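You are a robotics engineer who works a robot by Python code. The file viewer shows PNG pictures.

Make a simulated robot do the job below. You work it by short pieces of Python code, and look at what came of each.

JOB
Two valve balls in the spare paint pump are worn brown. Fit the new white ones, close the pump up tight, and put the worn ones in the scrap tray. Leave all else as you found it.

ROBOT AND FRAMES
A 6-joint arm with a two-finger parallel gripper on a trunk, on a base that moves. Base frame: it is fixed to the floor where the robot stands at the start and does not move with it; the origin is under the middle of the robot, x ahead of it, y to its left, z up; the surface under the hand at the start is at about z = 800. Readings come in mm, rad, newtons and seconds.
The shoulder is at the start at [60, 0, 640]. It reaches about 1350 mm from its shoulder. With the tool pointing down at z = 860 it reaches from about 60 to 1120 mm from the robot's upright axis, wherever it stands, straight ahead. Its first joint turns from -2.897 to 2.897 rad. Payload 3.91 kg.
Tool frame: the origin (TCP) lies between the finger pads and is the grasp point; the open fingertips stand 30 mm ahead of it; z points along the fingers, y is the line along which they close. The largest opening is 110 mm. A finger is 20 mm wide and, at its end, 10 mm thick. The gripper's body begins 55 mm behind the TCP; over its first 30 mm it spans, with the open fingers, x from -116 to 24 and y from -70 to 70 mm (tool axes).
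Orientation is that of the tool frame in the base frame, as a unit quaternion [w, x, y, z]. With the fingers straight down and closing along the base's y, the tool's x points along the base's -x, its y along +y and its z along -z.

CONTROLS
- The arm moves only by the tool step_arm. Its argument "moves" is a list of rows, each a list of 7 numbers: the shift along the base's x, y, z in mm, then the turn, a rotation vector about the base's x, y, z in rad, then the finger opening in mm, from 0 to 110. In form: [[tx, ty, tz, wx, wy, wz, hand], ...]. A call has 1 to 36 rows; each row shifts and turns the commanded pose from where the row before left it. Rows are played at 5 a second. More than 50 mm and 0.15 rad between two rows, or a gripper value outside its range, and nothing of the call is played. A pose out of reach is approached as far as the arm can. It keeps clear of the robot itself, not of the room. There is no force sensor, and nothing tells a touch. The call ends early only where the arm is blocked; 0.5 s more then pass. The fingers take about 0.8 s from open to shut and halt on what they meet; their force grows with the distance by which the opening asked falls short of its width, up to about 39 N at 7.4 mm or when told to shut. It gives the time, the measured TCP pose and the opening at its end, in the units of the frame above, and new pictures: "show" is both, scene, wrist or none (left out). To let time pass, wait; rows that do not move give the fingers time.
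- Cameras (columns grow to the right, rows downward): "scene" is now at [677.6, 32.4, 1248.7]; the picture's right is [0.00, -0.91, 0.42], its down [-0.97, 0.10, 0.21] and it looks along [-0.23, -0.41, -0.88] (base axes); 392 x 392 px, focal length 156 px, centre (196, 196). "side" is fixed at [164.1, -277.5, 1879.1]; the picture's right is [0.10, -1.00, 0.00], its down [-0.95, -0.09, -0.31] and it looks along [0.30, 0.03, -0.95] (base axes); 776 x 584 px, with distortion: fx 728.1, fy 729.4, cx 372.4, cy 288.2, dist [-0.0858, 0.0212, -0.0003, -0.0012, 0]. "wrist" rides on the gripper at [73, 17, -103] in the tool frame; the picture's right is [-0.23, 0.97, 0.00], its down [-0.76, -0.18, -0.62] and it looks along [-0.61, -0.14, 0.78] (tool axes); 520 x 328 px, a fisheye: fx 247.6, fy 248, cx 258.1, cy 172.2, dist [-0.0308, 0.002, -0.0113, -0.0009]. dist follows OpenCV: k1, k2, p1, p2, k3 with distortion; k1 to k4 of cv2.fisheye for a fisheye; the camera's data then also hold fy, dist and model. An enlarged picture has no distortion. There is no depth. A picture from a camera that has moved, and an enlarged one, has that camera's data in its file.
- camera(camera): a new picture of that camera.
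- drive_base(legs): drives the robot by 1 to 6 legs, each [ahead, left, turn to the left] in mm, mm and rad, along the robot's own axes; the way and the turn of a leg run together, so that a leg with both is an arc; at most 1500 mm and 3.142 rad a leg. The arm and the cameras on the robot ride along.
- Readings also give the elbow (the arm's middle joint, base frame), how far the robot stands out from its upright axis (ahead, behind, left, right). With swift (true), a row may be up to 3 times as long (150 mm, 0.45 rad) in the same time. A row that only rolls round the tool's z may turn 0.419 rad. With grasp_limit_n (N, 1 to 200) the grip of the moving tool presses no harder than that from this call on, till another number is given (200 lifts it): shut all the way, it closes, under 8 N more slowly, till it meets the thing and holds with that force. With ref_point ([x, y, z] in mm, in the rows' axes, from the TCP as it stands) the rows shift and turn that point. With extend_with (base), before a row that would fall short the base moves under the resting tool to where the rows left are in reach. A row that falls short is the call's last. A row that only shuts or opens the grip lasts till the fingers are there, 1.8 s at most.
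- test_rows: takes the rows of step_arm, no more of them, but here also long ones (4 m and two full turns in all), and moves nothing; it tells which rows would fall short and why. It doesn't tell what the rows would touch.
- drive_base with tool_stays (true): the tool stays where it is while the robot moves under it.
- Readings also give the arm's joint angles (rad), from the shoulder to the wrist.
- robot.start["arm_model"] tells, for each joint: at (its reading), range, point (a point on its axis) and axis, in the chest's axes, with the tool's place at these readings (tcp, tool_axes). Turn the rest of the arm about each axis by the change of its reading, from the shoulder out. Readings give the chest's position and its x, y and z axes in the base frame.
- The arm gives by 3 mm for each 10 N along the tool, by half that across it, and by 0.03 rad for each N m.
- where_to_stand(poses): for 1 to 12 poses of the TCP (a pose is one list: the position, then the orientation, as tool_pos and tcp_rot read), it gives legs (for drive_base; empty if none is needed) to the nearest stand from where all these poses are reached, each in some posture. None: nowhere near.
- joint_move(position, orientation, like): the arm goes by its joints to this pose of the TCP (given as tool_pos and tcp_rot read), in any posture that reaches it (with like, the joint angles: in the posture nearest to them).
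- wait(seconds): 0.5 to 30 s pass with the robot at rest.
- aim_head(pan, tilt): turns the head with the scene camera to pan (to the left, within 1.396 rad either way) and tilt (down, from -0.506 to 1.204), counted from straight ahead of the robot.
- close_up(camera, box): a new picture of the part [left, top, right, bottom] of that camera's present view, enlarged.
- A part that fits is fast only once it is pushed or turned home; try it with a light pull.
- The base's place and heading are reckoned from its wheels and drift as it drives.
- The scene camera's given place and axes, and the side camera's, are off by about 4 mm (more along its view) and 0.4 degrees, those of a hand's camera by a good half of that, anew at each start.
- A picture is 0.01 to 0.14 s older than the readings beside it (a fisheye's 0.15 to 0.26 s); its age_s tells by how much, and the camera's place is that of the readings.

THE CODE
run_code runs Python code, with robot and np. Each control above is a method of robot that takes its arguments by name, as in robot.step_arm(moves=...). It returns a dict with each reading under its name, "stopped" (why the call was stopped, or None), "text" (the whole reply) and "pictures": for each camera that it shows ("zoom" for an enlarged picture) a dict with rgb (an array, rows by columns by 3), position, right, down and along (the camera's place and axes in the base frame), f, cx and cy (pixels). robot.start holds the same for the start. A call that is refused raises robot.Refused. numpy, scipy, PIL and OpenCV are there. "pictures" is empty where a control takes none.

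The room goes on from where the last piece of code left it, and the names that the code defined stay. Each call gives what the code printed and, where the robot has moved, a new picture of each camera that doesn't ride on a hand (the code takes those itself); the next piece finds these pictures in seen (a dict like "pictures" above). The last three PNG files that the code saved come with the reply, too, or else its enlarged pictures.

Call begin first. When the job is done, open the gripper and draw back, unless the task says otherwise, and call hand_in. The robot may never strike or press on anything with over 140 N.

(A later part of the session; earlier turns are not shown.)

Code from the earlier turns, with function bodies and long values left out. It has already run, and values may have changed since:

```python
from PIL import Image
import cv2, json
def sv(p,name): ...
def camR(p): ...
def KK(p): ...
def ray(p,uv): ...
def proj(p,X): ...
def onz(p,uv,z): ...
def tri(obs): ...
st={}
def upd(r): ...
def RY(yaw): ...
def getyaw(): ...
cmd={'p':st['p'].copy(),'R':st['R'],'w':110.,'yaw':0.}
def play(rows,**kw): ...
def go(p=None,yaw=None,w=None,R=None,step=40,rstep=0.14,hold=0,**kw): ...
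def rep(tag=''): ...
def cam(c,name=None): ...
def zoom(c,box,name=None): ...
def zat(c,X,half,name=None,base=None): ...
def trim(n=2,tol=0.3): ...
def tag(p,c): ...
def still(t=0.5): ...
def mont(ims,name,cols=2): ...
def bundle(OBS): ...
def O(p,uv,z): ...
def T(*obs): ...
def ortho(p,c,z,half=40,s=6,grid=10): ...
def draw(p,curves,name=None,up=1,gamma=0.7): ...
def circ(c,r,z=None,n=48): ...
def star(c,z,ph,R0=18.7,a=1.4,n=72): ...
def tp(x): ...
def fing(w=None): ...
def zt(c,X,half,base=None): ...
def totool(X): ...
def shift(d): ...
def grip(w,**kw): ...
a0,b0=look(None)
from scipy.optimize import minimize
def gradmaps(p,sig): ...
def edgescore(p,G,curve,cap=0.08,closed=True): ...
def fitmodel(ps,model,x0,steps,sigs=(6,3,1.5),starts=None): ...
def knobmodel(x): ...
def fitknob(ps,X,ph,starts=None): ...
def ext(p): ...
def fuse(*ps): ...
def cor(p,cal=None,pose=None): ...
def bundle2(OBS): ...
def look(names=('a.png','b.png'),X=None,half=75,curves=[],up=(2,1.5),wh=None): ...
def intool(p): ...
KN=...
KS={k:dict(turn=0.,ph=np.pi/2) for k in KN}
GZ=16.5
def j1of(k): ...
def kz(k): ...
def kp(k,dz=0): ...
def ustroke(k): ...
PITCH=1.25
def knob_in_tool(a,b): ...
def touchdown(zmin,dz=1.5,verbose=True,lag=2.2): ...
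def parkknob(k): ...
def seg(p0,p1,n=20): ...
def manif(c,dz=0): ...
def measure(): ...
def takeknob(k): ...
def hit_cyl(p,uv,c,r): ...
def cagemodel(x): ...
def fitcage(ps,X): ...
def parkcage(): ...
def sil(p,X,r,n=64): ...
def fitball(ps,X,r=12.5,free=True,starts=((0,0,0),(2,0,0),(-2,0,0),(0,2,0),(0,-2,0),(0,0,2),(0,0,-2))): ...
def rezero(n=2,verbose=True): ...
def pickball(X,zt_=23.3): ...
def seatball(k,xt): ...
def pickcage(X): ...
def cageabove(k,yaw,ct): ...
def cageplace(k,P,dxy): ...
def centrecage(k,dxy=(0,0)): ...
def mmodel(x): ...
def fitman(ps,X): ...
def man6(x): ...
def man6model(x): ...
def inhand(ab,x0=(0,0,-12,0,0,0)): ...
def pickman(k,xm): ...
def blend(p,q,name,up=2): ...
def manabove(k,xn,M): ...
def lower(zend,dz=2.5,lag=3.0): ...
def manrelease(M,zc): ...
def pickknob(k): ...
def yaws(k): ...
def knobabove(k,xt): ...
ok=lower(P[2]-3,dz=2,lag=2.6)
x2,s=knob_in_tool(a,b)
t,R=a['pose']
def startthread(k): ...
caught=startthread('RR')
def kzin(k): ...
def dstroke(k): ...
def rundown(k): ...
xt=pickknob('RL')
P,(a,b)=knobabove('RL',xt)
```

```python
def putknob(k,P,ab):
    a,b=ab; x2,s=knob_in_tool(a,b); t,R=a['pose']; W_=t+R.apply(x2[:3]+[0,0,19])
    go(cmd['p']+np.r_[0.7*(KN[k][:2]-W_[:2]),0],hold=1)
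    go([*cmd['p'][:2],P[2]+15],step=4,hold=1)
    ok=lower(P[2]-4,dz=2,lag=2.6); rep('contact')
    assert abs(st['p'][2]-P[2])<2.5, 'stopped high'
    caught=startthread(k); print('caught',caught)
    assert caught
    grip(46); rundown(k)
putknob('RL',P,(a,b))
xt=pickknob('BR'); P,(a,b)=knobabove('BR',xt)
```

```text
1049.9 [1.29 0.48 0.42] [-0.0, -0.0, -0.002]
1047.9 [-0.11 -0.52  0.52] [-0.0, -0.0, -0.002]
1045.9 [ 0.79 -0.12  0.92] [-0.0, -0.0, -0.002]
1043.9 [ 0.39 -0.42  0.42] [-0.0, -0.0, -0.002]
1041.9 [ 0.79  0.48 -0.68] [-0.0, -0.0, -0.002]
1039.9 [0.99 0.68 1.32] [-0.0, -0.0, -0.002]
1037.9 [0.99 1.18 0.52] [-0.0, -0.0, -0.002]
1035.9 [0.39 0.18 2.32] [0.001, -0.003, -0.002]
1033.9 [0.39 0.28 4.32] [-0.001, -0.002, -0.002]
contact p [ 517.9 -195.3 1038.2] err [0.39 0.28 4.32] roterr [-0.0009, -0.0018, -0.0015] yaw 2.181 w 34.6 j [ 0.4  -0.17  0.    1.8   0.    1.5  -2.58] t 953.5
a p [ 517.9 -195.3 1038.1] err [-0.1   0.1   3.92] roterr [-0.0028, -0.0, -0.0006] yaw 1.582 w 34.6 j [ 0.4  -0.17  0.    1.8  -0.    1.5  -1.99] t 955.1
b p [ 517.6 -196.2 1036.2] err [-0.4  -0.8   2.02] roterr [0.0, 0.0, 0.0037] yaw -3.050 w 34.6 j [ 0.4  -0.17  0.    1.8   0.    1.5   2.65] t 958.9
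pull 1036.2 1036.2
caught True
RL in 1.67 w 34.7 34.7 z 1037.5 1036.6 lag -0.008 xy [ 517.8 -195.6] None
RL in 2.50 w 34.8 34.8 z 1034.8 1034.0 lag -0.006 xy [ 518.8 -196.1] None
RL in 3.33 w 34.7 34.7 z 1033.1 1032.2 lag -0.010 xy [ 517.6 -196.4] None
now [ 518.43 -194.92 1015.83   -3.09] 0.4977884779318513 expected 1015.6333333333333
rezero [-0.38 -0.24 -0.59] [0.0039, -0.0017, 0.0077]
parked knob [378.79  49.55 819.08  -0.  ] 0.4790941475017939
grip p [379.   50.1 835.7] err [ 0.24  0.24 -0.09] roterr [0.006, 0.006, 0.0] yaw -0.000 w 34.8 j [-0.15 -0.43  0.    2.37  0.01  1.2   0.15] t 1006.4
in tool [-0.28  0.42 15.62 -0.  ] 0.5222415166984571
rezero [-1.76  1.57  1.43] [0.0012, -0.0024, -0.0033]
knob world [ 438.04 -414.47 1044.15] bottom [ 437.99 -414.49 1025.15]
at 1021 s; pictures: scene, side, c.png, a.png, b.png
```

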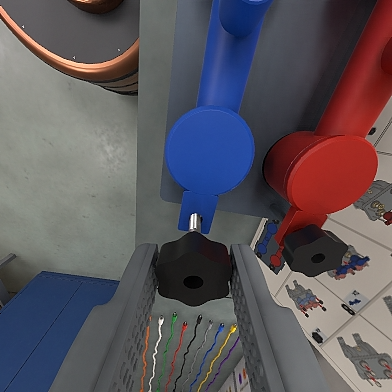

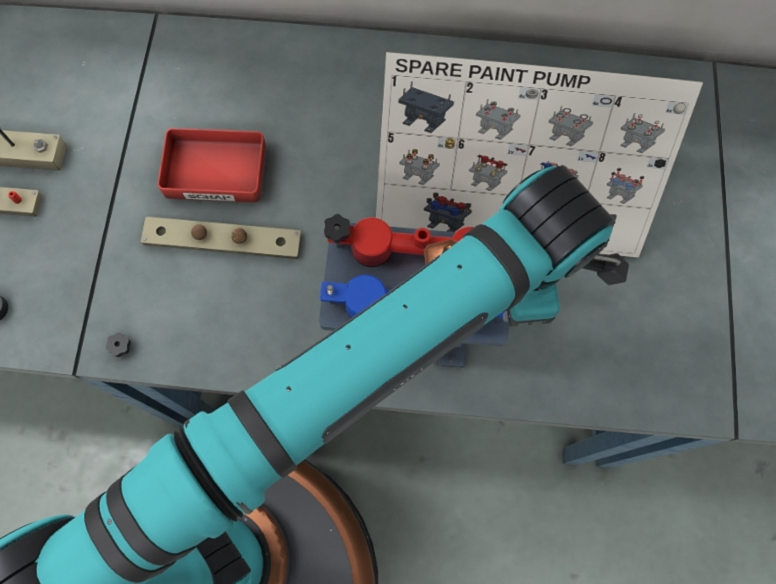

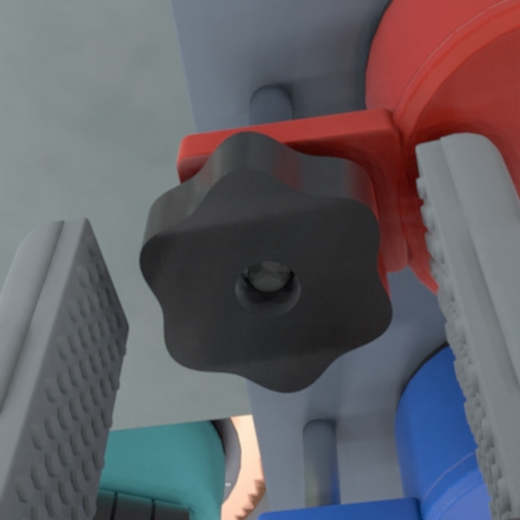

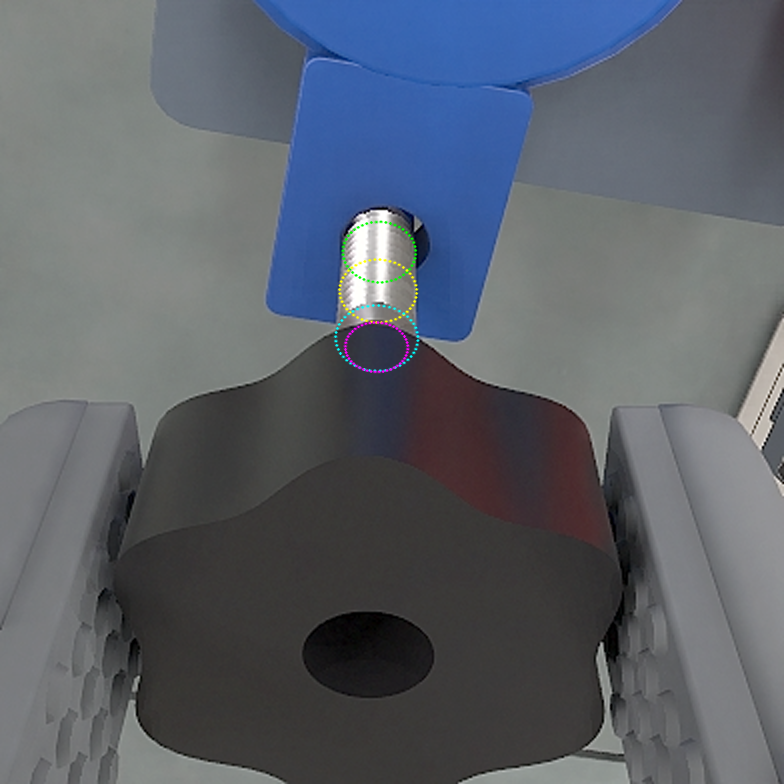

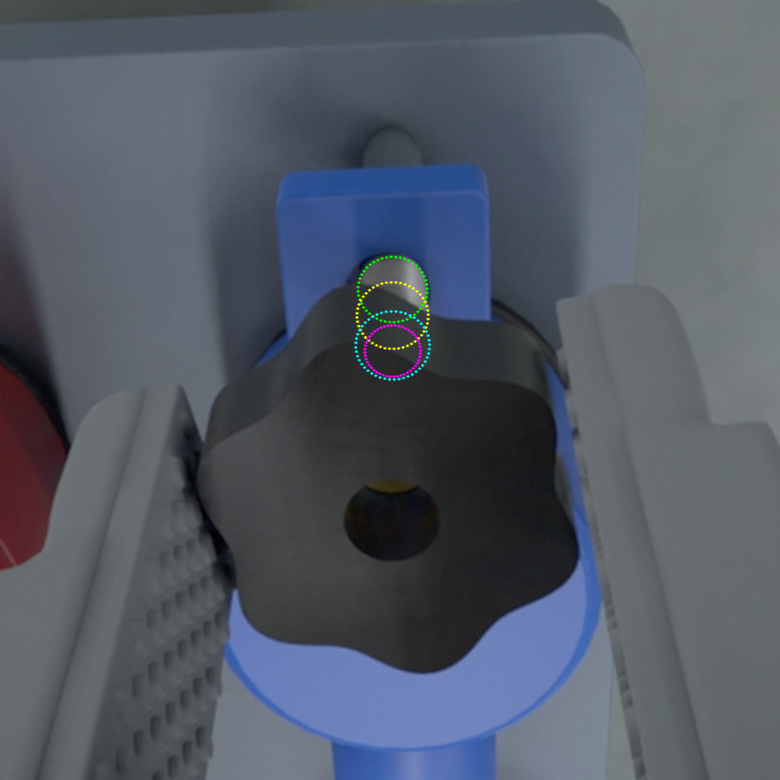

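```python
putknob('BR',P,(a,b))
xt=pickknob('BL'); P,(a,b)=knobabove('BL',xt)
```

```text
1048.6 [-0.77  0.54  2.18] [-0.0, 0.003, 0.004]
1046.6 [-0.67  0.74  1.28] [-0.0, 0.003, 0.004]
1044.6 [-1.17 -0.96  1.78] [-0.002, 0.001, 0.004]
1042.6 [0.53 0.24 1.78] [-0.003, -0.0, 0.004]
1040.6 [-0.77  0.34  0.38] [-0.006, -0.001, 0.003]
1038.6 [-1.47 -0.06  0.98] [-0.006, -0.001, 0.003]
1036.6 [0.53 0.04 0.78] [-0.003, -0.0, 0.003]
1034.6 [-0.87  0.64  0.88] [-0.004, 0.001, 0.003]
1032.6 [-0.87  0.74  2.88] [-0.004, 0.001, 0.003]
contact p [ 437.6 -415.5 1035.5] err [-0.87  0.74  2.88] roterr [-0.0044, 0.001, 0.0027] yaw 1.756 w 34.8 j [ 0.83 -0.06  0.    1.7  -0.    1.5  -2.59] t 1026.6
a p [ 437.8 -415.4 1035.4] err [-0.2   0.    2.48] roterr [-0.0022, 0.0034, 0.0042] yaw 1.158 w 34.8 j [ 0.83 -0.06  0.    1.7  -0.01  1.5  -1.99] t 1028.1
b p [ 439.9 -415.5 1035.3] err [ 1.9  -0.1   2.38] roterr [-0.005, -0.0052, -0.0009] yaw 2.800 w 34.8 j [ 0.83 -0.06  0.    1.71  0.    1.49  2.65] t 1031.9
pull 1035.3 1035.3
caught True
BR in 1.67 w 34.7 34.7 z 1036.4 1035.5 lag -0.003 xy [ 436.9 -416.2] None
BR in 2.50 w 34.8 34.8 z 1036.6 1035.1 lag -0.005 xy [ 437.1 -415.2] None
BR in 3.33 w 34.8 34.8 z 1033.6 1033.0 lag -0.005 xy [ 436.7 -415.9] None
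now [ 438.27 -415.49 1015.3    -3.49] 0.521101264455248 expected 1015.6333333333333
rezero [ 2.34 -0.65 -2.19] [-0.0019, -0.0012, 0.0034]
parked knob [378.43 130.23 819.28  -0.  ] 0.462709129317795
grip p [379.4 131.7 834.9] err [ 0.72  0.46 -0.99] roterr [0.002, 0.004, -0.004] yaw -0.004 w 35.0 j [-0.39 -0.38  0.    2.35  0.    1.18  0.4 ] t 1077.6
in tool [-0.27  0.42 15.88 -0.  ] 0.5392604551000044
rezero [ 0.17 -0.68  0.  ] [-0.0009, 0.0026, -0.0036]
knob world [ 437.62 -195.5  1043.41] bottom [ 437.65 -195.47 1024.41]
at 1092 s; pictures: scene, side, c.png, a.png, b.png
```

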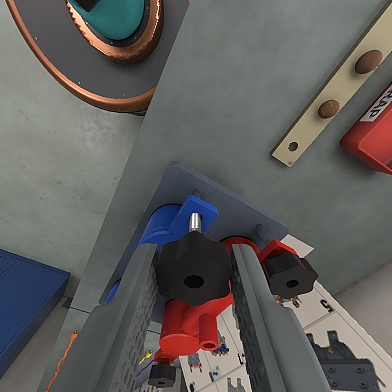

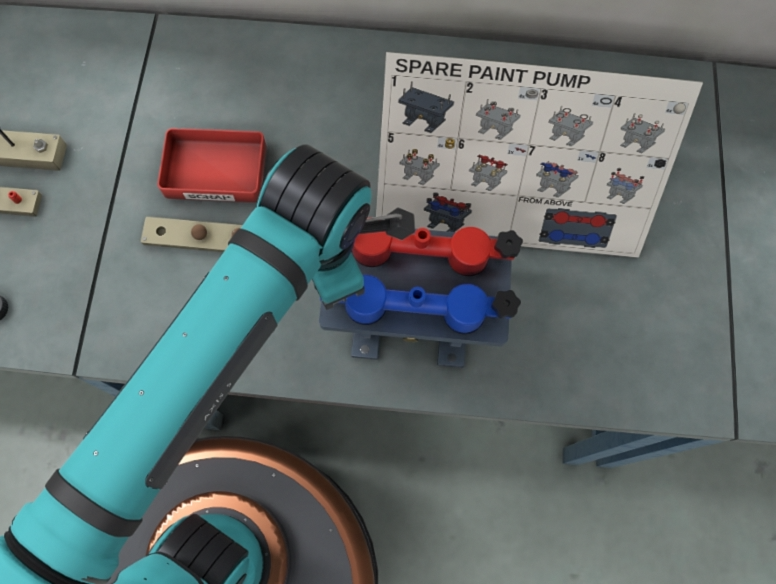

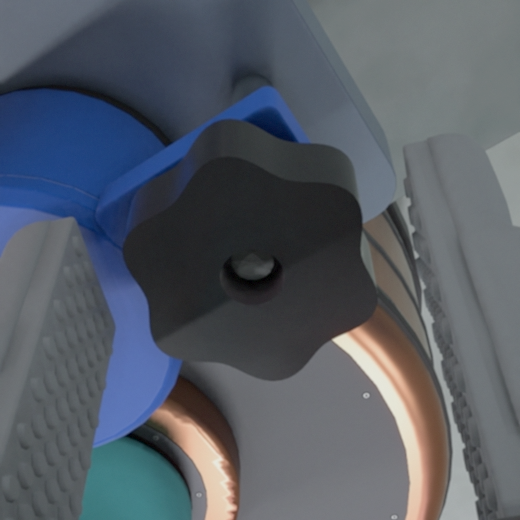

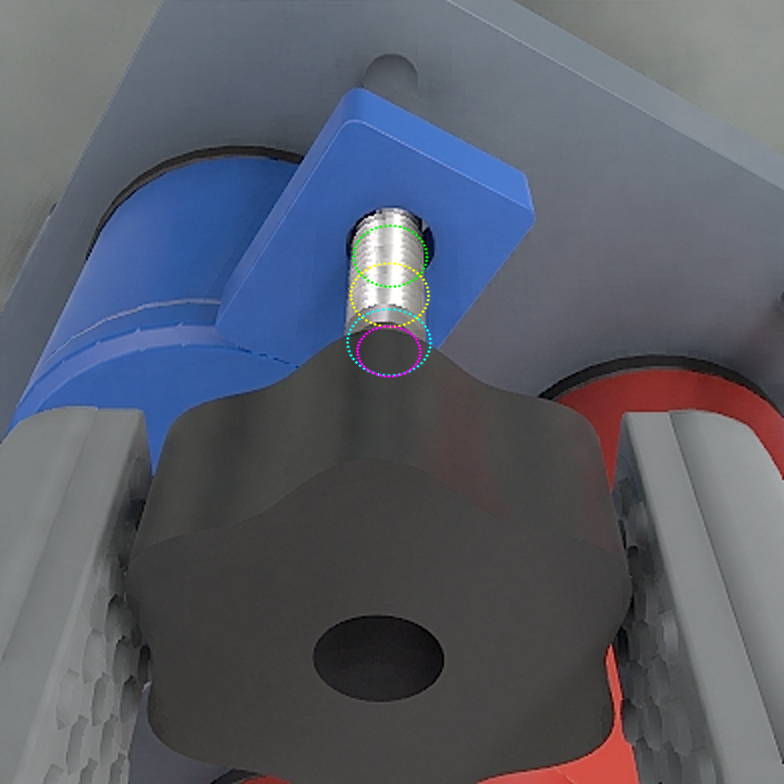

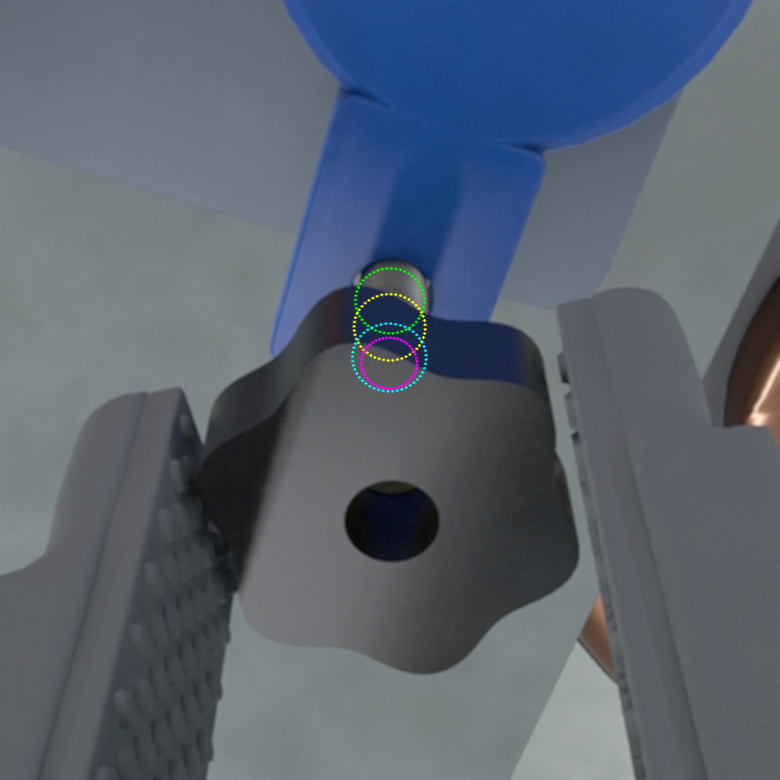

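```python
putknob('BL',P,(a,b))
def slip():
    a,b=look(None,half=60); x,s=fitknob([intool(a),intool(b)],[0,0,16.5],0.0,starts=[[0,0,0,d] for d in (-8,-4,0,4,8)]); t,R=a['pose']
    return x,s,(t+R.apply(x[:3])),(a,b)
def tighten(k,maxlag=0.02,first=150):
    lo,hi=yaws(k)
    go([*KN[k][:2],1060],yaw=hi,w=46,rstep=0.14); go([*KN[k][:2],1045]); rezero(1); go([*KN[k][:2],1015.2+GZ],step=8,hold=1)
    grip(0,grasp_limit_n=200); e0=(st['R']*cmd['R'].inv()).as_rotvec()[2]
    go(yaw=hi-np.radians(first),rstep=0.25); KS[k]['in']+=np.radians(first)
    return creep(k,lo,maxlag)
def creep(k,lo,maxlag,d=10):
    while cmd['yaw']-np.radians(d)>lo-0.25:
        r=go(yaw=cmd['yaw']-np.radians(d),rstep=0.1,hold=1); KS[k]['in']+=np.radians(d)
        e=(st['R']*cmd['R'].inv()).as_rotvec()[2]
        print(k,'in %.3f'%(KS[k]['in']/2/np.pi),'lag %.3f'%e,'w',st['w'],st['p'],r['stopped'])
        if e>maxlag or r['stopped']: return True
    return False
print(tighten('BL')); x,s,Wd,ab=slip(); print(x,s,Wd); draw(ab[0],[],'a.png',up=1.5); draw(ab[1],[],'b.png');
```

```text
1048.9 [ 0.56 -0.03  1.82] [0.002, -0.001, -0.007]
1046.9 [0.46 0.47 0.32] [0.002, -0.001, -0.007]
1044.9 [-0.54  0.37 -0.78] [0.002, -0.001, -0.007]
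1042.9 [-0.14 -0.73  0.02] [-0.004, -0.002, -0.005]
1040.9 [ 1.26 -1.83  1.72] [-0.0, -0.0, -0.006]
1038.9 [ 0.86  0.27 -0.38] [0.001, -0.003, -0.006]
1036.9 [-0.54 -0.73 -0.58] [0.001, 0.002, -0.006]
1034.9 [-0.54 -0.73  1.42] [-0.0, -0.0, -0.006]
1032.9 [-0.54 -0.73  3.42] [-0.0, -0.0, -0.006]
contact p [ 438.2 -196.1 1036.3] err [-0.54 -0.73  3.42] roterr [-0.0, -0.0, -0.0056] yaw 2.103 w 35.0 j [ 0.48 -0.29  0.    1.9   0.    1.52 -2.58] t 1098.6
a p [ 439.1 -196.1 1036.1] err [ 1.1  -0.7   2.92] roterr [-0.0014, 0.0015, -0.0003] yaw 1.509 w 35.0 j [ 0.48 -0.29  0.    1.91 -0.    1.52 -1.99] t 1100.0
b p [ 440.1 -196.1 1034.9] err [ 2.1  -0.7   1.72] roterr [-0.004, -0.0, -0.0005] yaw -3.128 w 35.0 j [ 0.48 -0.29  0.    1.91 -0.    1.52  2.65] t 1103.7
pull 1034.9 1034.9
caught True
BL in 1.67 w 34.6 34.6 z 1034.2 1033.9 lag -0.006 xy [ 438.6 -195.5] None
BL in 2.50 w 35.1 35.1 z 1034.6 1033.2 lag -0.010 xy [ 439.7 -196. ] None
BL in 3.33 w 34.6 34.6 z 1032.7 1031.1 lag -0.004 xy [ 438.7 -196. ] None
now [ 438.8  -194.68 1014.88   -3.13] 0.4970422002462218 expected 1015.6333333333333
rezero [-0.96  0.86  1.87] [-0.0011, -0.0034, 0.0126]
BL in 3.778 lag 0.005 w 34.4 [ 438.8 -196.6 1033. ] None
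BL in 3.806 lag 0.007 w 34.4 [ 438.7 -196.7 1033. ] None
BL in 3.833 lag 0.004 w 34.4 [ 438.6 -196.8 1033. ] None
BL in 3.861 lag 0.005 w 34.4 [ 438.5 -196.8 1032.9] None
BL in 3.889 lag 0.006 w 34.4 [ 438.4 -196.8 1032.9] None
BL in 3.917 lag 0.005 w 34.4 [ 438.2 -196.2 1032.7] None
BL in 3.944 lag 0.007 w 34.4 [ 438.1 -196.3 1032.6] None
BL in 3.972 lag -0.001 w 34.4 [ 437.9 -196.3 1032.6] None
BL in 4.000 lag 0.004 w 34.4 [ 437.8 -196.2 1032.6] None
BL in 4.028 lag 0.006 w 34.4 [ 437.7 -196.2 1032.6] None
BL in 4.056 lag -0.001 w 34.4 [ 438.1 -196.4 1031. ] None
BL in 4.083 lag 0.002 w 34.4 [ 438.1 -196.3 1031. ] None
BL in 4.111 lag 0.010 w 34.4 [ 438.  -196.2 1031. ] None
BL in 4.139 lag 0.003 w 34.4 [ 437.9 -196.1 1030.9] None
BL in 4.167 lag 0.002 w 34.4 [ 437.9 -196.  1030.9] None
BL in 4.194 lag 0.014 w 34.4 [ 437.9 -195.9 1030.9] None
False
[ 1.4  -0.3  17.66 -0.01] 0.5077157714781856 [ 438.66 -195.33 1014.22]
at 1166 s; pictures: scene, side, c.png, a.png, b.png
```

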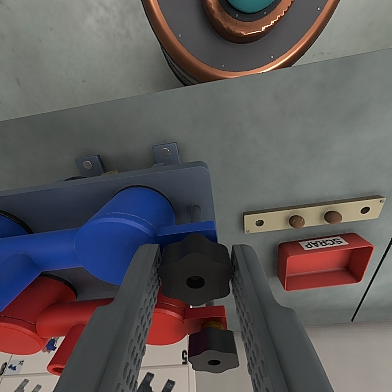

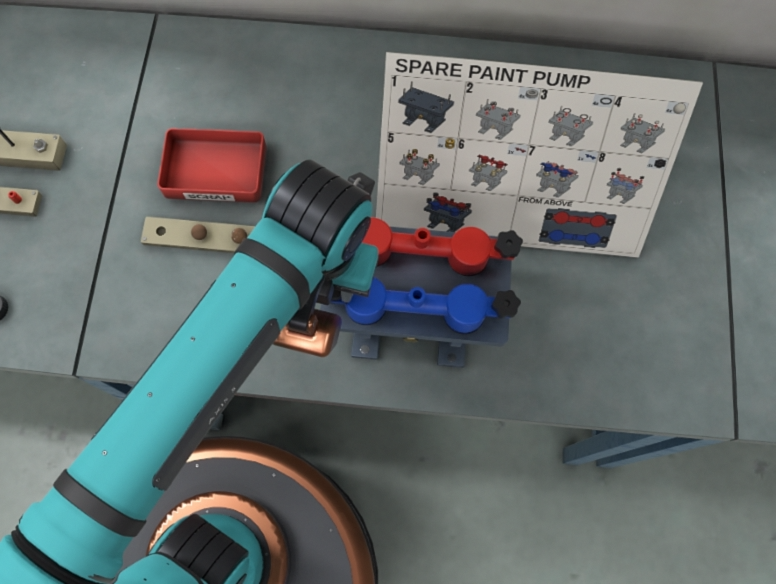

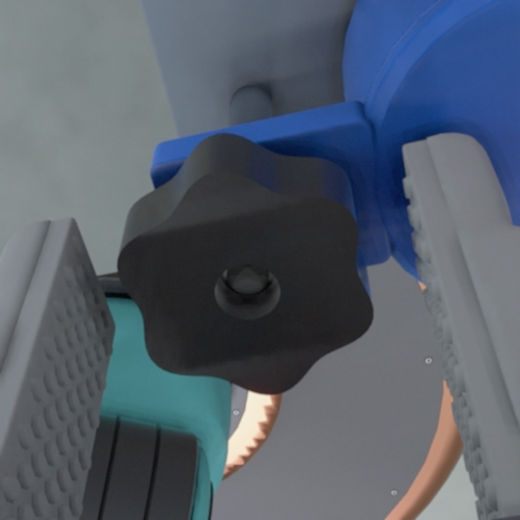

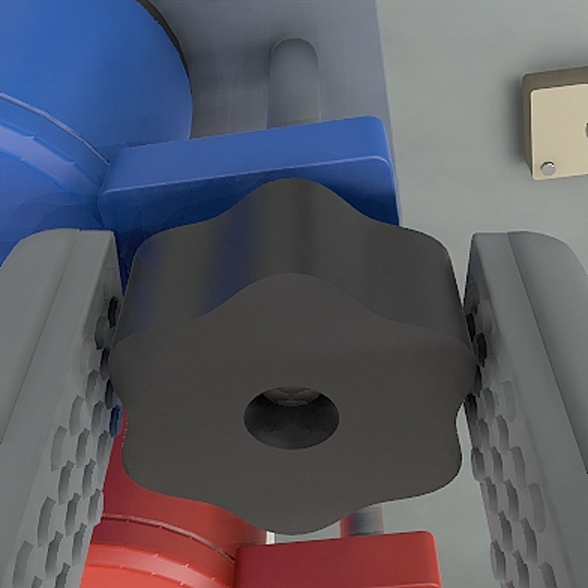

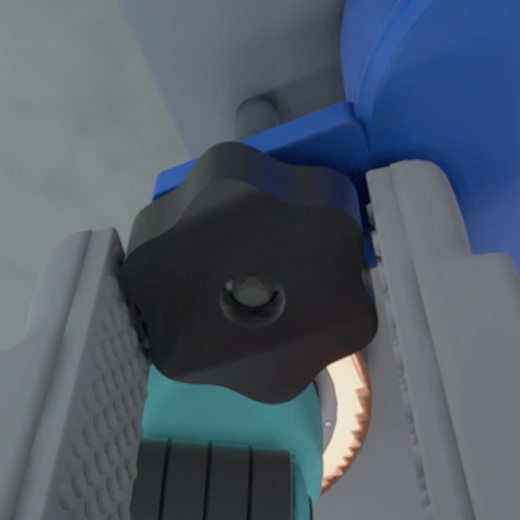

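```python
k='BL'; lo,hi=yaws(k)
grip(46); go([*KN[k][:2],1031.3]); go(yaw=cmd['yaw']+np.radians(240),rstep=0.4,hold=1); grip(0); rep()
print(creep(k,cmd['yaw']-np.radians(60),0.022,d=5)); x,s,Wd,ab=slip(); print(x,s,Wd); draw(ab[0],[],'a.png',up=1.5); draw(ab[1],[],'b.png');
```

```text
p [ 439.7 -195.5 1032.4] err [ 1.7 -0.1  1.1] roterr [-0.0053, 0.0019, 0.0017] yaw 0.889 w 34.6 j [ 0.47 -0.29  0.    1.92 -0.01  1.51 -1.36] t 1170.6
BL in 4.208 lag 0.012 w 34.6 [ 439.7 -195.5 1032.4] None
BL in 4.222 lag 0.011 w 34.6 [ 439.8 -195.6 1032.4] None
BL in 4.236 lag 0.011 w 34.6 [ 439.8 -195.6 1032.4] None
BL in 4.250 lag 0.013 w 34.6 [ 439.8 -195.7 1032.4] None
BL in 4.264 lag 0.009 w 34.6 [ 439.8 -195.8 1032.4] None
BL in 4.278 lag 0.015 w 34.6 [ 439.8 -195.8 1032.4] None
BL in 4.292 lag 0.015 w 34.6 [ 439.8 -195.9 1032.4] None
BL in 4.306 lag 0.015 w 34.6 [ 439.7 -195.9 1032.4] None
BL in 4.319 lag 0.012 w 34.6 [ 439.8 -196.  1032.4] None
BL in 4.333 lag 0.018 w 34.6 [ 439.8 -196.  1032.4] None
BL in 4.347 lag 0.019 w 34.6 [ 438.1 -195.  1031.3] None
BL in 4.361 lag 0.018 w 34.6 [ 438.1 -195.  1031.3] None
BL in 4.375 lag 0.021 w 34.6 [ 438.  -195.1 1031.3] None
BL in 4.389 lag 0.021 w 34.5 [ 438.5 -196.  1031.5] None
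False
[ 1.29  0.45 17.32 -0.05] 0.5166934756959891 [ 437.56 -194.8  1014.54]
at 1180 s; pictures: scene, side, a.png, b.png
```

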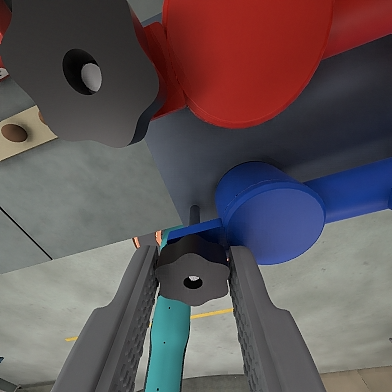

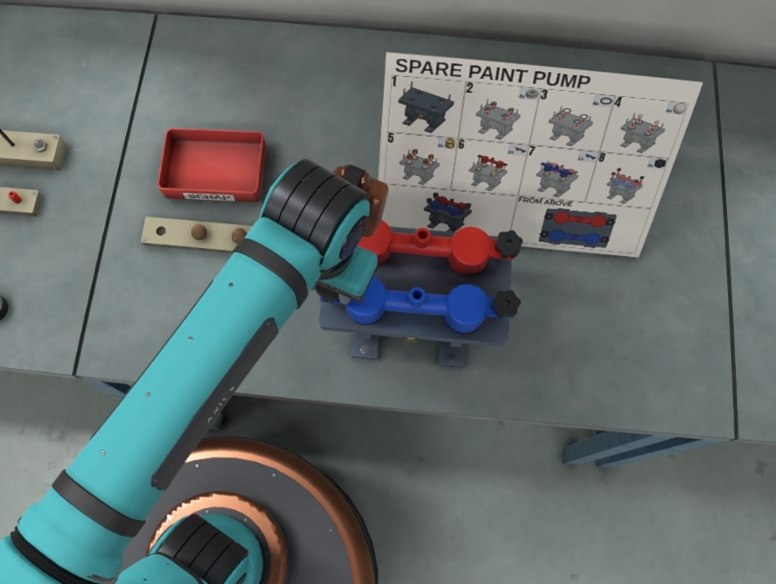

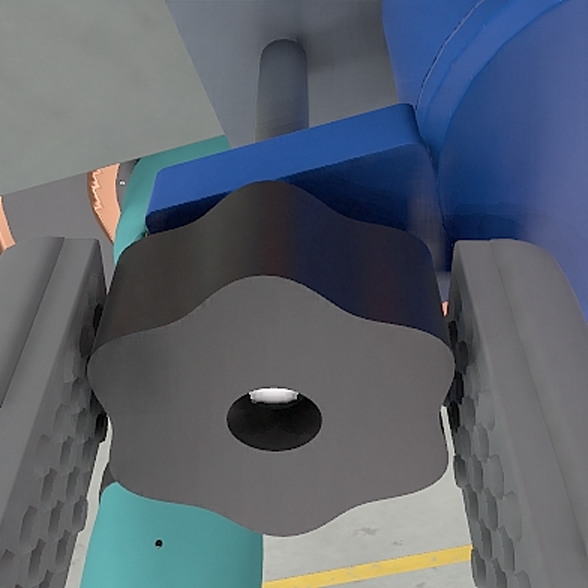

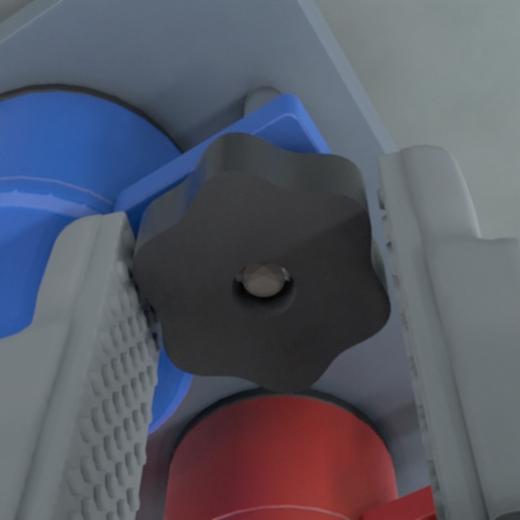

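```python
def snug(k,n,d=10,stop=0.12):
    x0=None
    for i in range(n):
        r=go(yaw=cmd['yaw']-np.radians(d),rstep=0.06,hold=1); KS[k]['in']+=np.radians(d)
        x,s,Wd,ab=slip(); e=(ab[0]['pose'][1]*cmd['R'].inv()).as_rotvec()[2]
        print(k,'in %.3f'%(KS[k]['in']/2/np.pi),'lag %.3f'%e,'w',st['w'],'slip %.3f'%x[3],'s %.2f'%s,x[:3],Wd,r['stopped'])
        if x0 is None: x0=x[3]
        if r['stopped'] or e>0.05 or abs(x[3]-x0)>stop: break
    draw(ab[0],[],'a.png',up=1.5); draw(ab[1],[],'b.png')
snug('BL',4)
```

```text
BL in 4.417 lag 0.007 w 33.8 slip -0.200 s 0.50 [ 0.93  0.17 17.42] [ 437.32 -195.16 1014.38] None
BL in 4.444 lag 0.006 w 33.8 slip -0.234 s 0.49 [ 0.19  0.34 17.33] [ 438.06 -195.05 1014.45] None
BL in 4.472 lag 0.013 w 33.8 slip 0.778 s 0.48 [ 0.51  0.37 17.53] [ 437.78 -194.94 1014.57] None
at 1185 s; pictures: scene, side, a.png, b.png
```

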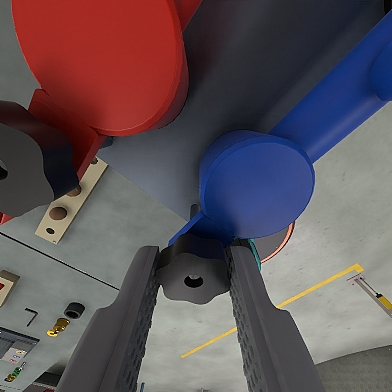

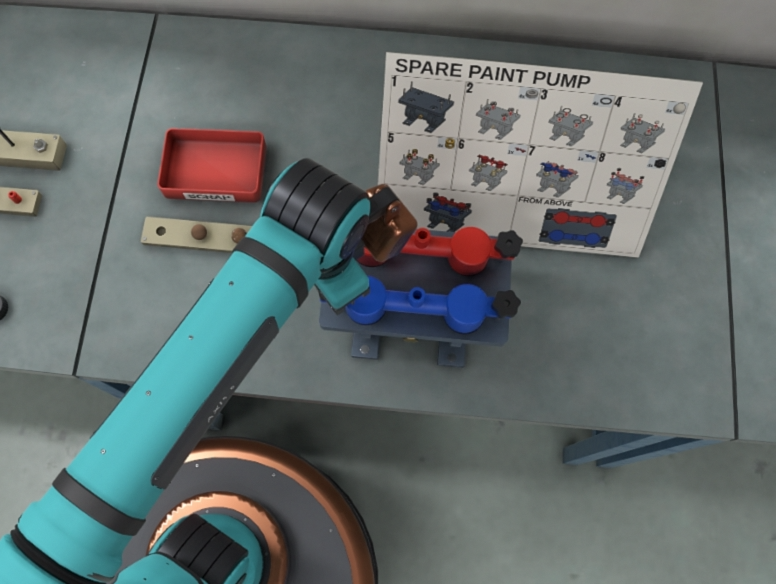

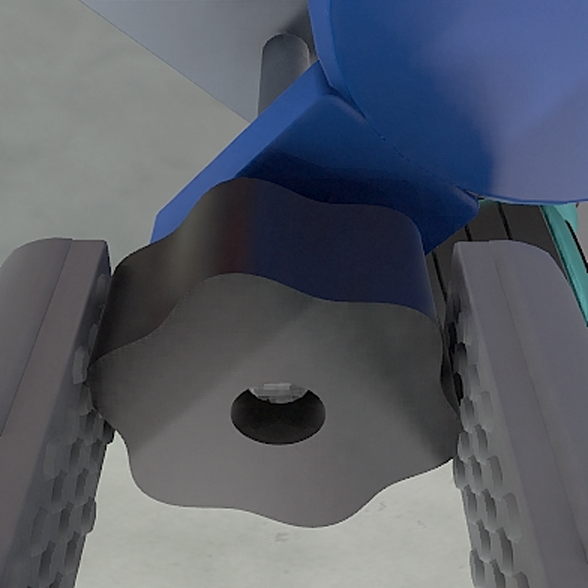

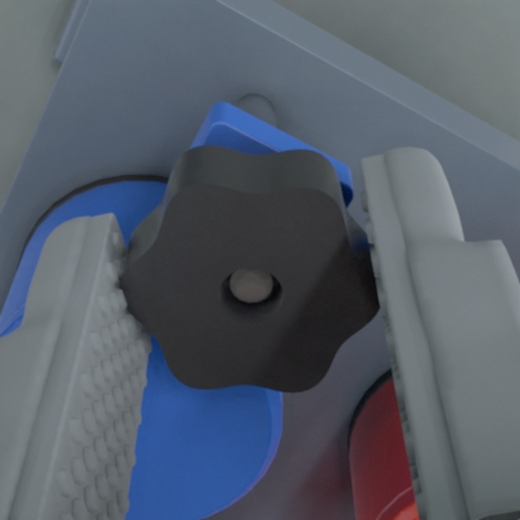

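```python
k='BL'
def yawerr(): return (st['R']*cmd['R'].inv()).as_rotvec()[2]
print('before',yawerr(),st['j'][6]); grip(46); still(); print('after',yawerr(),np.round(st['j'],3).tolist())
def worldphase(k):
    a,b=look(None,half=60); x,s=fitknob([a,b],KN[k],cmd['yaw'],starts=[[0,0,0,d] for d in (-8,-4,0,4,8)]); return x,s,(a,b)
x,s,ab=worldphase(k); print(x,s)
go([*KN[k][:2],1031.0],yaw=x[3]+np.pi/3*np.round((1.2-x[3])/(np.pi/3)),rstep=0.14,hold=1); 
go(cmd['p']+[0,0,12]); rezero(2); go(cmd['p']-[0,0,12],step=5,hold=1)
x,s,ab=worldphase(k); print(x,s,ab[0]['pose'][0]); d=x[:2]-ab[0]['pose'][0][:2]; shift([d[0],d[1],0])
grip(0); rep()
for i in range(6):
    r=go(yaw=cmd['yaw']-np.radians(4),rstep=0.05,hold=1); e1=yawerr()
    x,s,Wd,ab=slip(); print('lag %.3f %.3f'%(e1,yawerr()),'w',st['w'],'slip %.3f'%x[3],x[:3],Wd,r['stopped'])
    if abs(x[3])>0.12: break
draw(ab[0],[],'a.png',up=1.5); draw(ab[1],[],'b.png');
```

```text
before 0.011370794896431313 0.37
after -0.00021522177673125427 [0.476, -0.288, 0.0, 1.911, -0.003, 1.524, 0.379]
[ 437.42 -195.3  1014.32   -0.59] 0.4972226947888337
rezero [ 0.15 -1.19 -2.03] [-0.0008, 0.0032, -0.0038]
[ 437.81 -195.8  1014.25    1.49] 0.5446064108564069 [ 437.97 -195.28 1031.25]
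 p [ 438.8 -196.1 1031.5] err [ 0.8 -0.7  0.5] roterr [0.0014, -0.0015, -0.0047] yaw 1.497 w 34.7 j [ 0.48 -0.29  0.    1.92  0.    1.51 -1.98] t 1199.0
lag 0.014 0.007 w 34.6 slip -0.024 [-0.1   0.44 16.89] [ 437.95 -195.95 1014.5 ] None
lag 0.014 0.009 w 34.8 slip -0.090 [ 0.3   0.53 16.82] [ 437.64 -195.61 1013.84] None
lag 0.012 0.009 w 34.2 slip -0.153 [-0.47  0.49 16.84] [ 437.59 -195.62 1013.95] None
at 1203 s; pictures: scene, side, a.png, b.png
```

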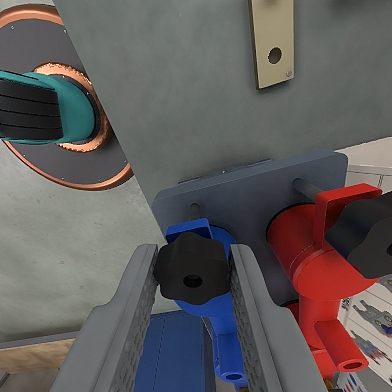

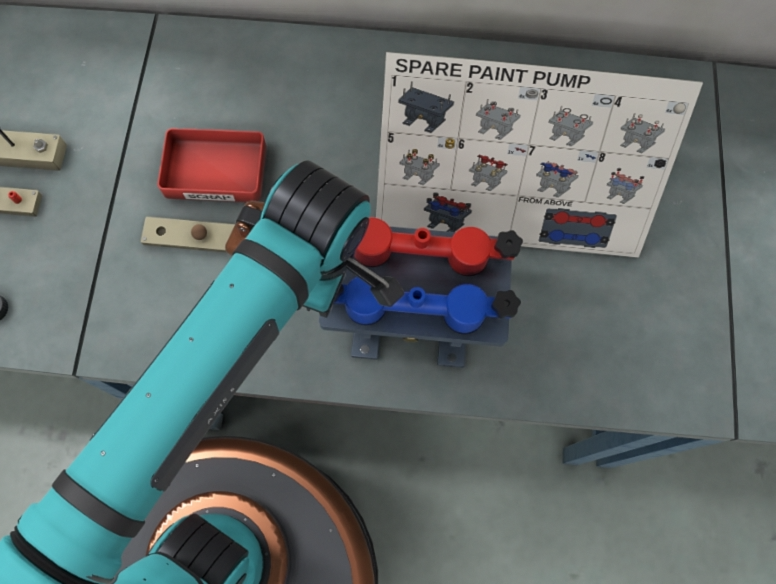

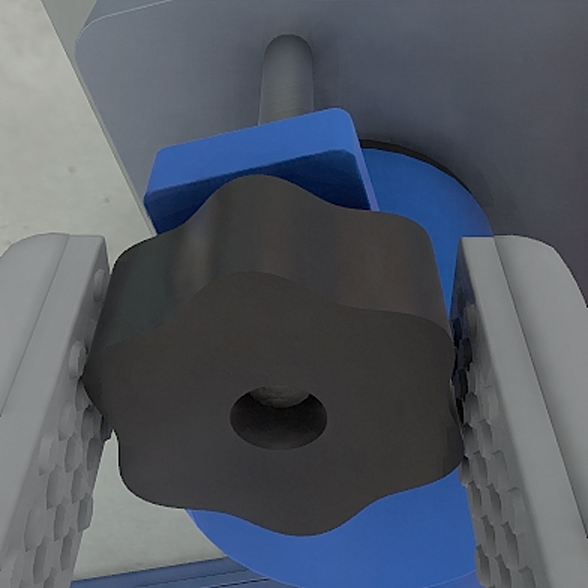

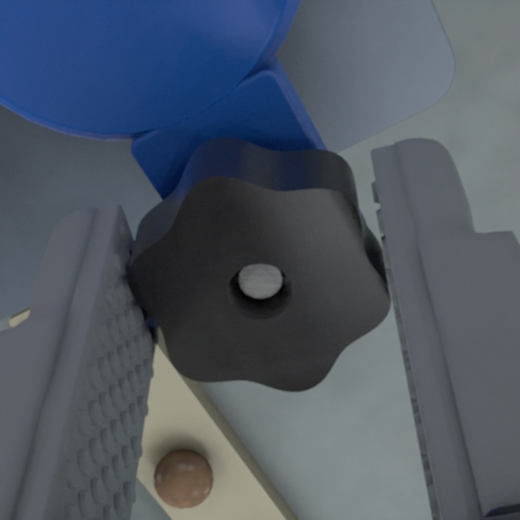

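```python
grip(46); go([*KN['BL'][:2],1060],step=12)
def wrap60(a): return (a+np.pi/6)%(np.pi/3)-np.pi/6
def squaregrip(k,near):
    x,s,ab=worldphase(k); y=x[3]+np.pi/3*np.floor((near-x[3])/(np.pi/3)+1e-3)
    go(yaw=y,rstep=0.35,hold=1)
    x,s,ab=worldphase(k); d=x[:3]+[0,0,GZ]-ab[0]['pose'][0]; shift(np.clip(d,-2.5,2.5))
    grip(0,grasp_limit_n=200); return x
def finaltight(k):
    lo,hi=yaws(k)
    go([*cmd['p'][:2],1060]); go([*KN[k][:2],1060],yaw=hi,w=46,rstep=0.14); go([*KN[k][:2],1045]); rezero(1); go([*KN[k][:2],1015.3+GZ],step=8,hold=1)
    if KS[k]['in']<2*np.pi*3.5:
        x=squaregrip(k,hi+0.1); y0=cmd['yaw']; y1=max(lo-0.1,y0-np.radians(270))
        go(yaw=y1,rstep=0.2); xs,s,Wd,ab=slip(); KS[k]['in']+=y0-y1+wrap60(xs[3]); print(k,'in %.3f'%(KS[k]['in']/2/np.pi),'lag %.3f'%yawerr(),'slip %.3f'%wrap60(xs[3]),Wd)
        grip(46); go(yaw=y1+np.radians(240),rstep=0.4,hold=1)
    for attempt in range(4):
        x=squaregrip(k,hi+0.1 if attempt==0 else min(hi,cmd['yaw']+0.6)); e0=yawerr(); prev=0.; gained=0.
        while cmd['yaw']>lo+0.2:
            d=np.radians(12 if attempt==0 else 6)
            r=go(yaw=cmd['yaw']-d,rstep=0.07,hold=1); e1=yawerr()-e0
            xs,s,Wd,ab=slip(); sl=prev+wrap60(xs[3]-prev); g=d+(sl-prev); prev=sl; gained+=g; KS[k]['in']+=g
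            print(k,attempt,'in %.3f'%(KS[k]['in']/2/np.pi),'lag %.3f'%e1,'w',st['w'],'slip %.3f'%sl,'z %.1f'%Wd[2],r['stopped'])
            if sl<-0.14 or r['stopped'] or e1>0.05: break
        grip(46)
        if attempt>0 and gained<0.1: break
        if KS[k]['in']>2*np.pi*4.7: print('beyond expected'); break
    x,s,ab=worldphase(k); print('final',k,x,s); KS[k]['fin']=x; draw(ab[0],[],'a.png',up=1.5); draw(ab[1],[],'b.png')
    go([*KN[k][:2],1060],step=12)
finaltight('RR')
```

```text
rezero [ 0.51  2.01 -0.13] [-0.0001, -0.0019, -0.0013]
RR in 4.082 lag -0.000 slip -0.009 [ 518.68 -415.83 1014.92]
RR 0 in 4.119 lag 0.007 w 34.5 slip 0.026 z 1014.7 None
RR 0 in 4.152 lag 0.011 w 34.5 slip 0.022 z 1014.7 None
RR 0 in 4.180 lag 0.009 w 34.5 slip -0.010 z 1015.0 None
RR 0 in 4.216 lag 0.014 w 34.5 slip 0.003 z 1014.7 None
RR 0 in 4.248 lag 0.013 w 34.5 slip -0.003 z 1014.7 None
RR 0 in 4.282 lag 0.018 w 34.5 slip 0.000 z 1014.7 None
RR 0 in 4.313 lag 0.015 w 34.5 slip -0.011 z 1014.6 None
RR 0 in 4.333 lag 0.011 w 34.6 slip -0.101 z 1015.1 None
RR 0 in 4.349 lag 0.019 w 34.0 slip -0.206 z 1014.6 None
RR 1 in 4.368 lag 0.019 w 34.9 slip 0.017 z 1014.9 None
RR 1 in 4.382 lag 0.021 w 34.9 slip -0.005 z 1014.9 None
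RR 1 in 4.392 lag 0.013 w 34.8 slip -0.043 z 1014.9 None
RR 1 in 4.392 lag 0.010 w 34.3 slip -0.148 z 1015.2 None
RR 2 in 4.397 lag 0.007 w 34.6 slip -0.075 z 1014.4 None
RR 2 in 4.394 lag 0.006 w 34.4 slip -0.197 z 1014.8 None
final RR [ 517.57 -414.71 1014.43   -0.67] 0.5043500041284221
at 1259 s; pictures: scene, side, a.png, b.png
```

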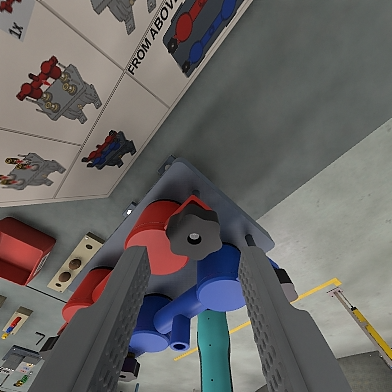

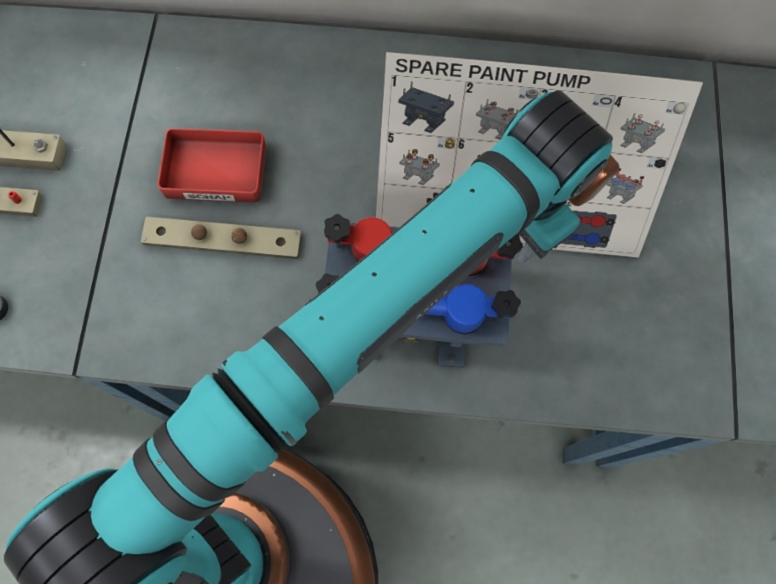

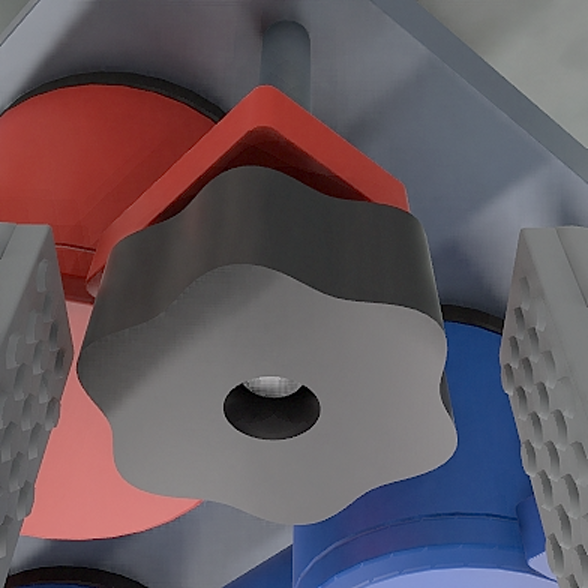

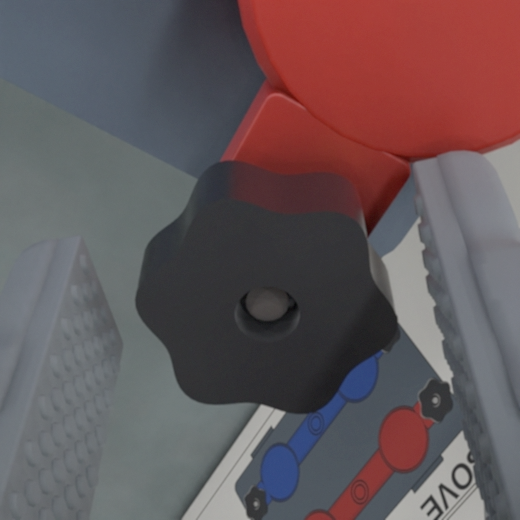

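```python
finaltight('BR'); Image.open('b.png').save('c.png')
finaltight('RL')
```

```text
rezero [ 0.21 -0.59  1.2 ] [0.006, 0.0012, 0.0057]
BR in 4.002 lag 0.019 slip -0.511 [ 437.94 -414.51 1014.92]
BR 0 in 4.003 lag 0.008 w 34.0 slip -0.203 z 1014.5 None
BR 1 in 4.006 lag 0.017 w 34.5 slip -0.083 z 1014.8 None
BR 1 in 4.004 lag 0.013 w 34.4 slip -0.200 z 1015.0 None
final BR [ 437.71 -415.93 1013.92    1.75] 0.5548290740130726
rezero [-0.88  0.42 -1.47] [-0.0032, 0.0025, -0.0016]
RL in 4.004 lag 0.018 slip -0.496 [ 518.17 -194.57 1014.46]
RL 0 in 4.006 lag 0.001 w 34.0 slip -0.199 z 1014.9 None
RL 1 in 4.007 lag 0.008 w 34.7 slip -0.099 z 1015.2 None
RL 1 in 4.007 lag 0.006 w 34.0 slip -0.206 z 1015.3 None
final RL [ 518.34 -195.99 1014.96    2.15] 0.5753196686317552
at 1326 s; pictures: scene, side, c.png, a.png, b.png
```

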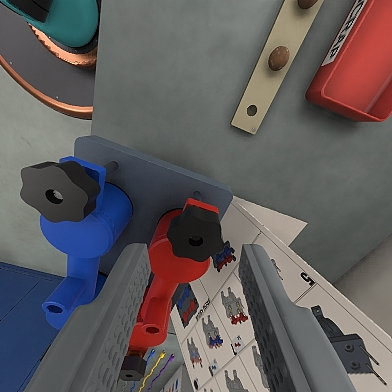

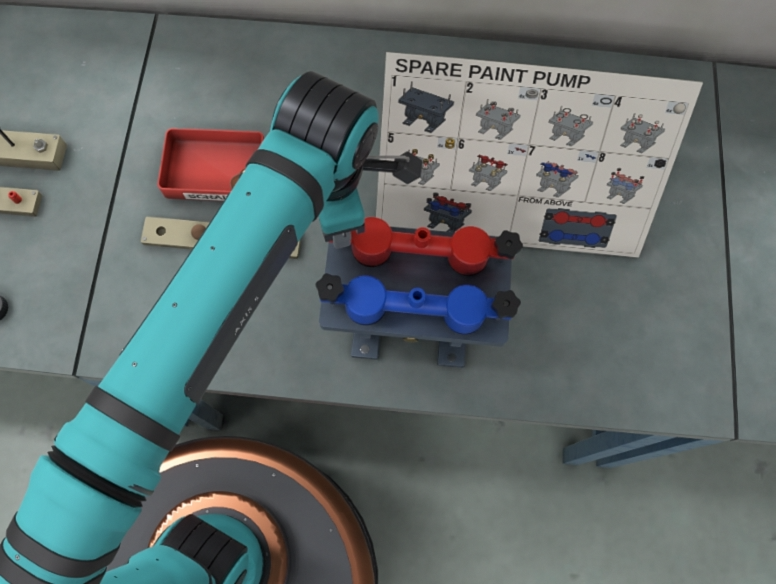

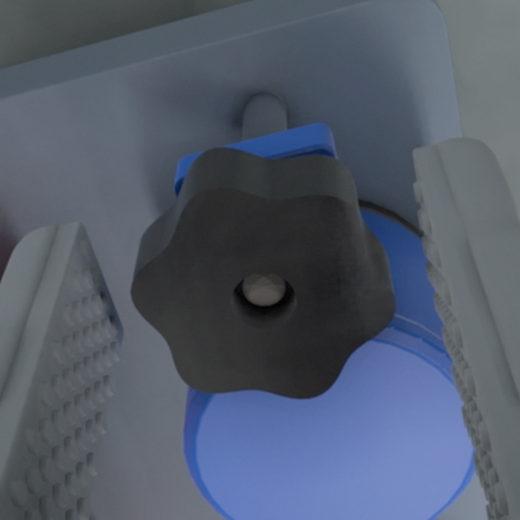

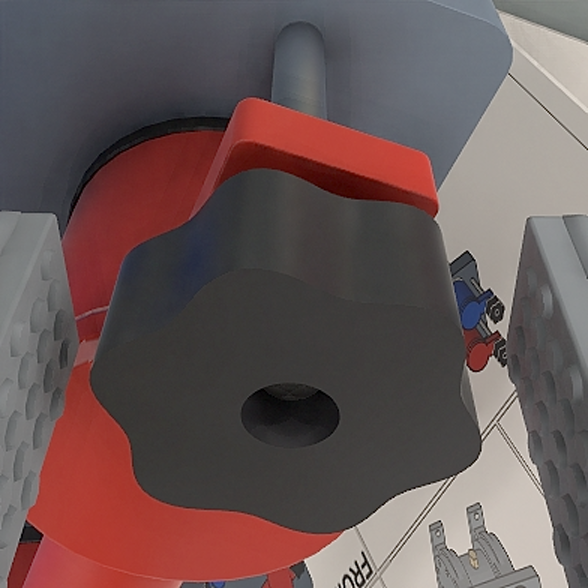

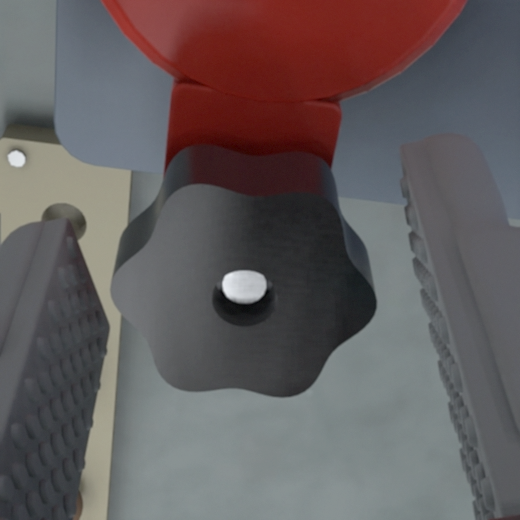

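```python
def studdepth(p,x):
    q=cor(p); G=gradmaps(q,1.0*p['f']/407)
    # refit the rim in this picture alone, then scan the depth of the stud's top
    def f(d): return -edgescore(q,G,circ([x[0]+d[0],x[1]+d[1],x[2]],4.4,n=64))
    d=minimize(f,[0,0],method='Nelder-Mead',options=dict(initial_simplex=[[0,0],[.3,0],[0,.3]])).x
    c=np.array([x[0]+d[0],x[1]+d[1],x[2]]); v=c[:2]-q['position'][:2]; a0_=np.arctan2(v[1],v[0]); t=a0_+np.linspace(-0.6,0.6,25)
    D=np.arange(0.5,6,0.05); S=[edgescore(q,G,np.c_[c[0]+3.1*np.cos(t),c[1]+3.1*np.sin(t),np.full(25,c[2]-dd)],cap=0.5,closed=False) for dd in D]
    i=int(np.argmax(S)); return D[i],S[i],c
def crop(p,c,h=8):
    u=proj(cor(p),c); s=p['f']/np.linalg.norm(cor(p)['position']-c); n=300
    M=np.array([[2*h*s/n,0,u[0]-0.5-h*s],[0,2*h*s/n,u[1]-0.5-h*s]])
    im=cv2.warpAffine(p['rgb'],M,(n,n),flags=cv2.INTER_CUBIC|cv2.WARP_INVERSE_MAP); return (255*(im/255.)**0.6).astype(np.uint8)
x,s=fitknob([a0,b0],KN['BL'],np.pi/2); d,s,c=studdepth(a0,x); print('original',d,s); ims=[crop(a0,c)]; imw=[crop(b0,x[:3])]
for k in ('RL','BL','BR','RR'):
    go([*cmd['p'][:2],1060]); go([*KN[k][:2],1060],yaw=-np.pi*5/6,w=50); go([*KN[k][:2],1032],step=10,hold=1)
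    x,s,ab=worldphase(k); z=zt('scene',x[:3],32); z['pose']=ab[0]['pose']
    d,s2,c=studdepth(z,x); print(k,x,'depth',d,s2); ims.append(crop(z,c)); imw.append(crop(ab[1],x[:3]))
    go([*KN[k][:2],1060],step=15)
mont(ims+imw,'a.png',cols=5)
```

```text
original 3.7500000000000027 0.43383985002905
RL [ 519.12 -194.82 1014.89   -3.1 ] depth 3.850000000000003 0.3688563869033505
BL [ 438.58 -194.83 1014.5    -2.74] depth 3.450000000000003 0.5655014160990991
BR [ 438.4  -415.2  1015.21   -2.41] depth 3.800000000000003 0.4831248018203542
RR [ 518.66 -415.2  1014.46   -2.76] depth 3.5000000000000027 0.5104276347579666
at 1348 s; pictures: scene, side, a.png
```

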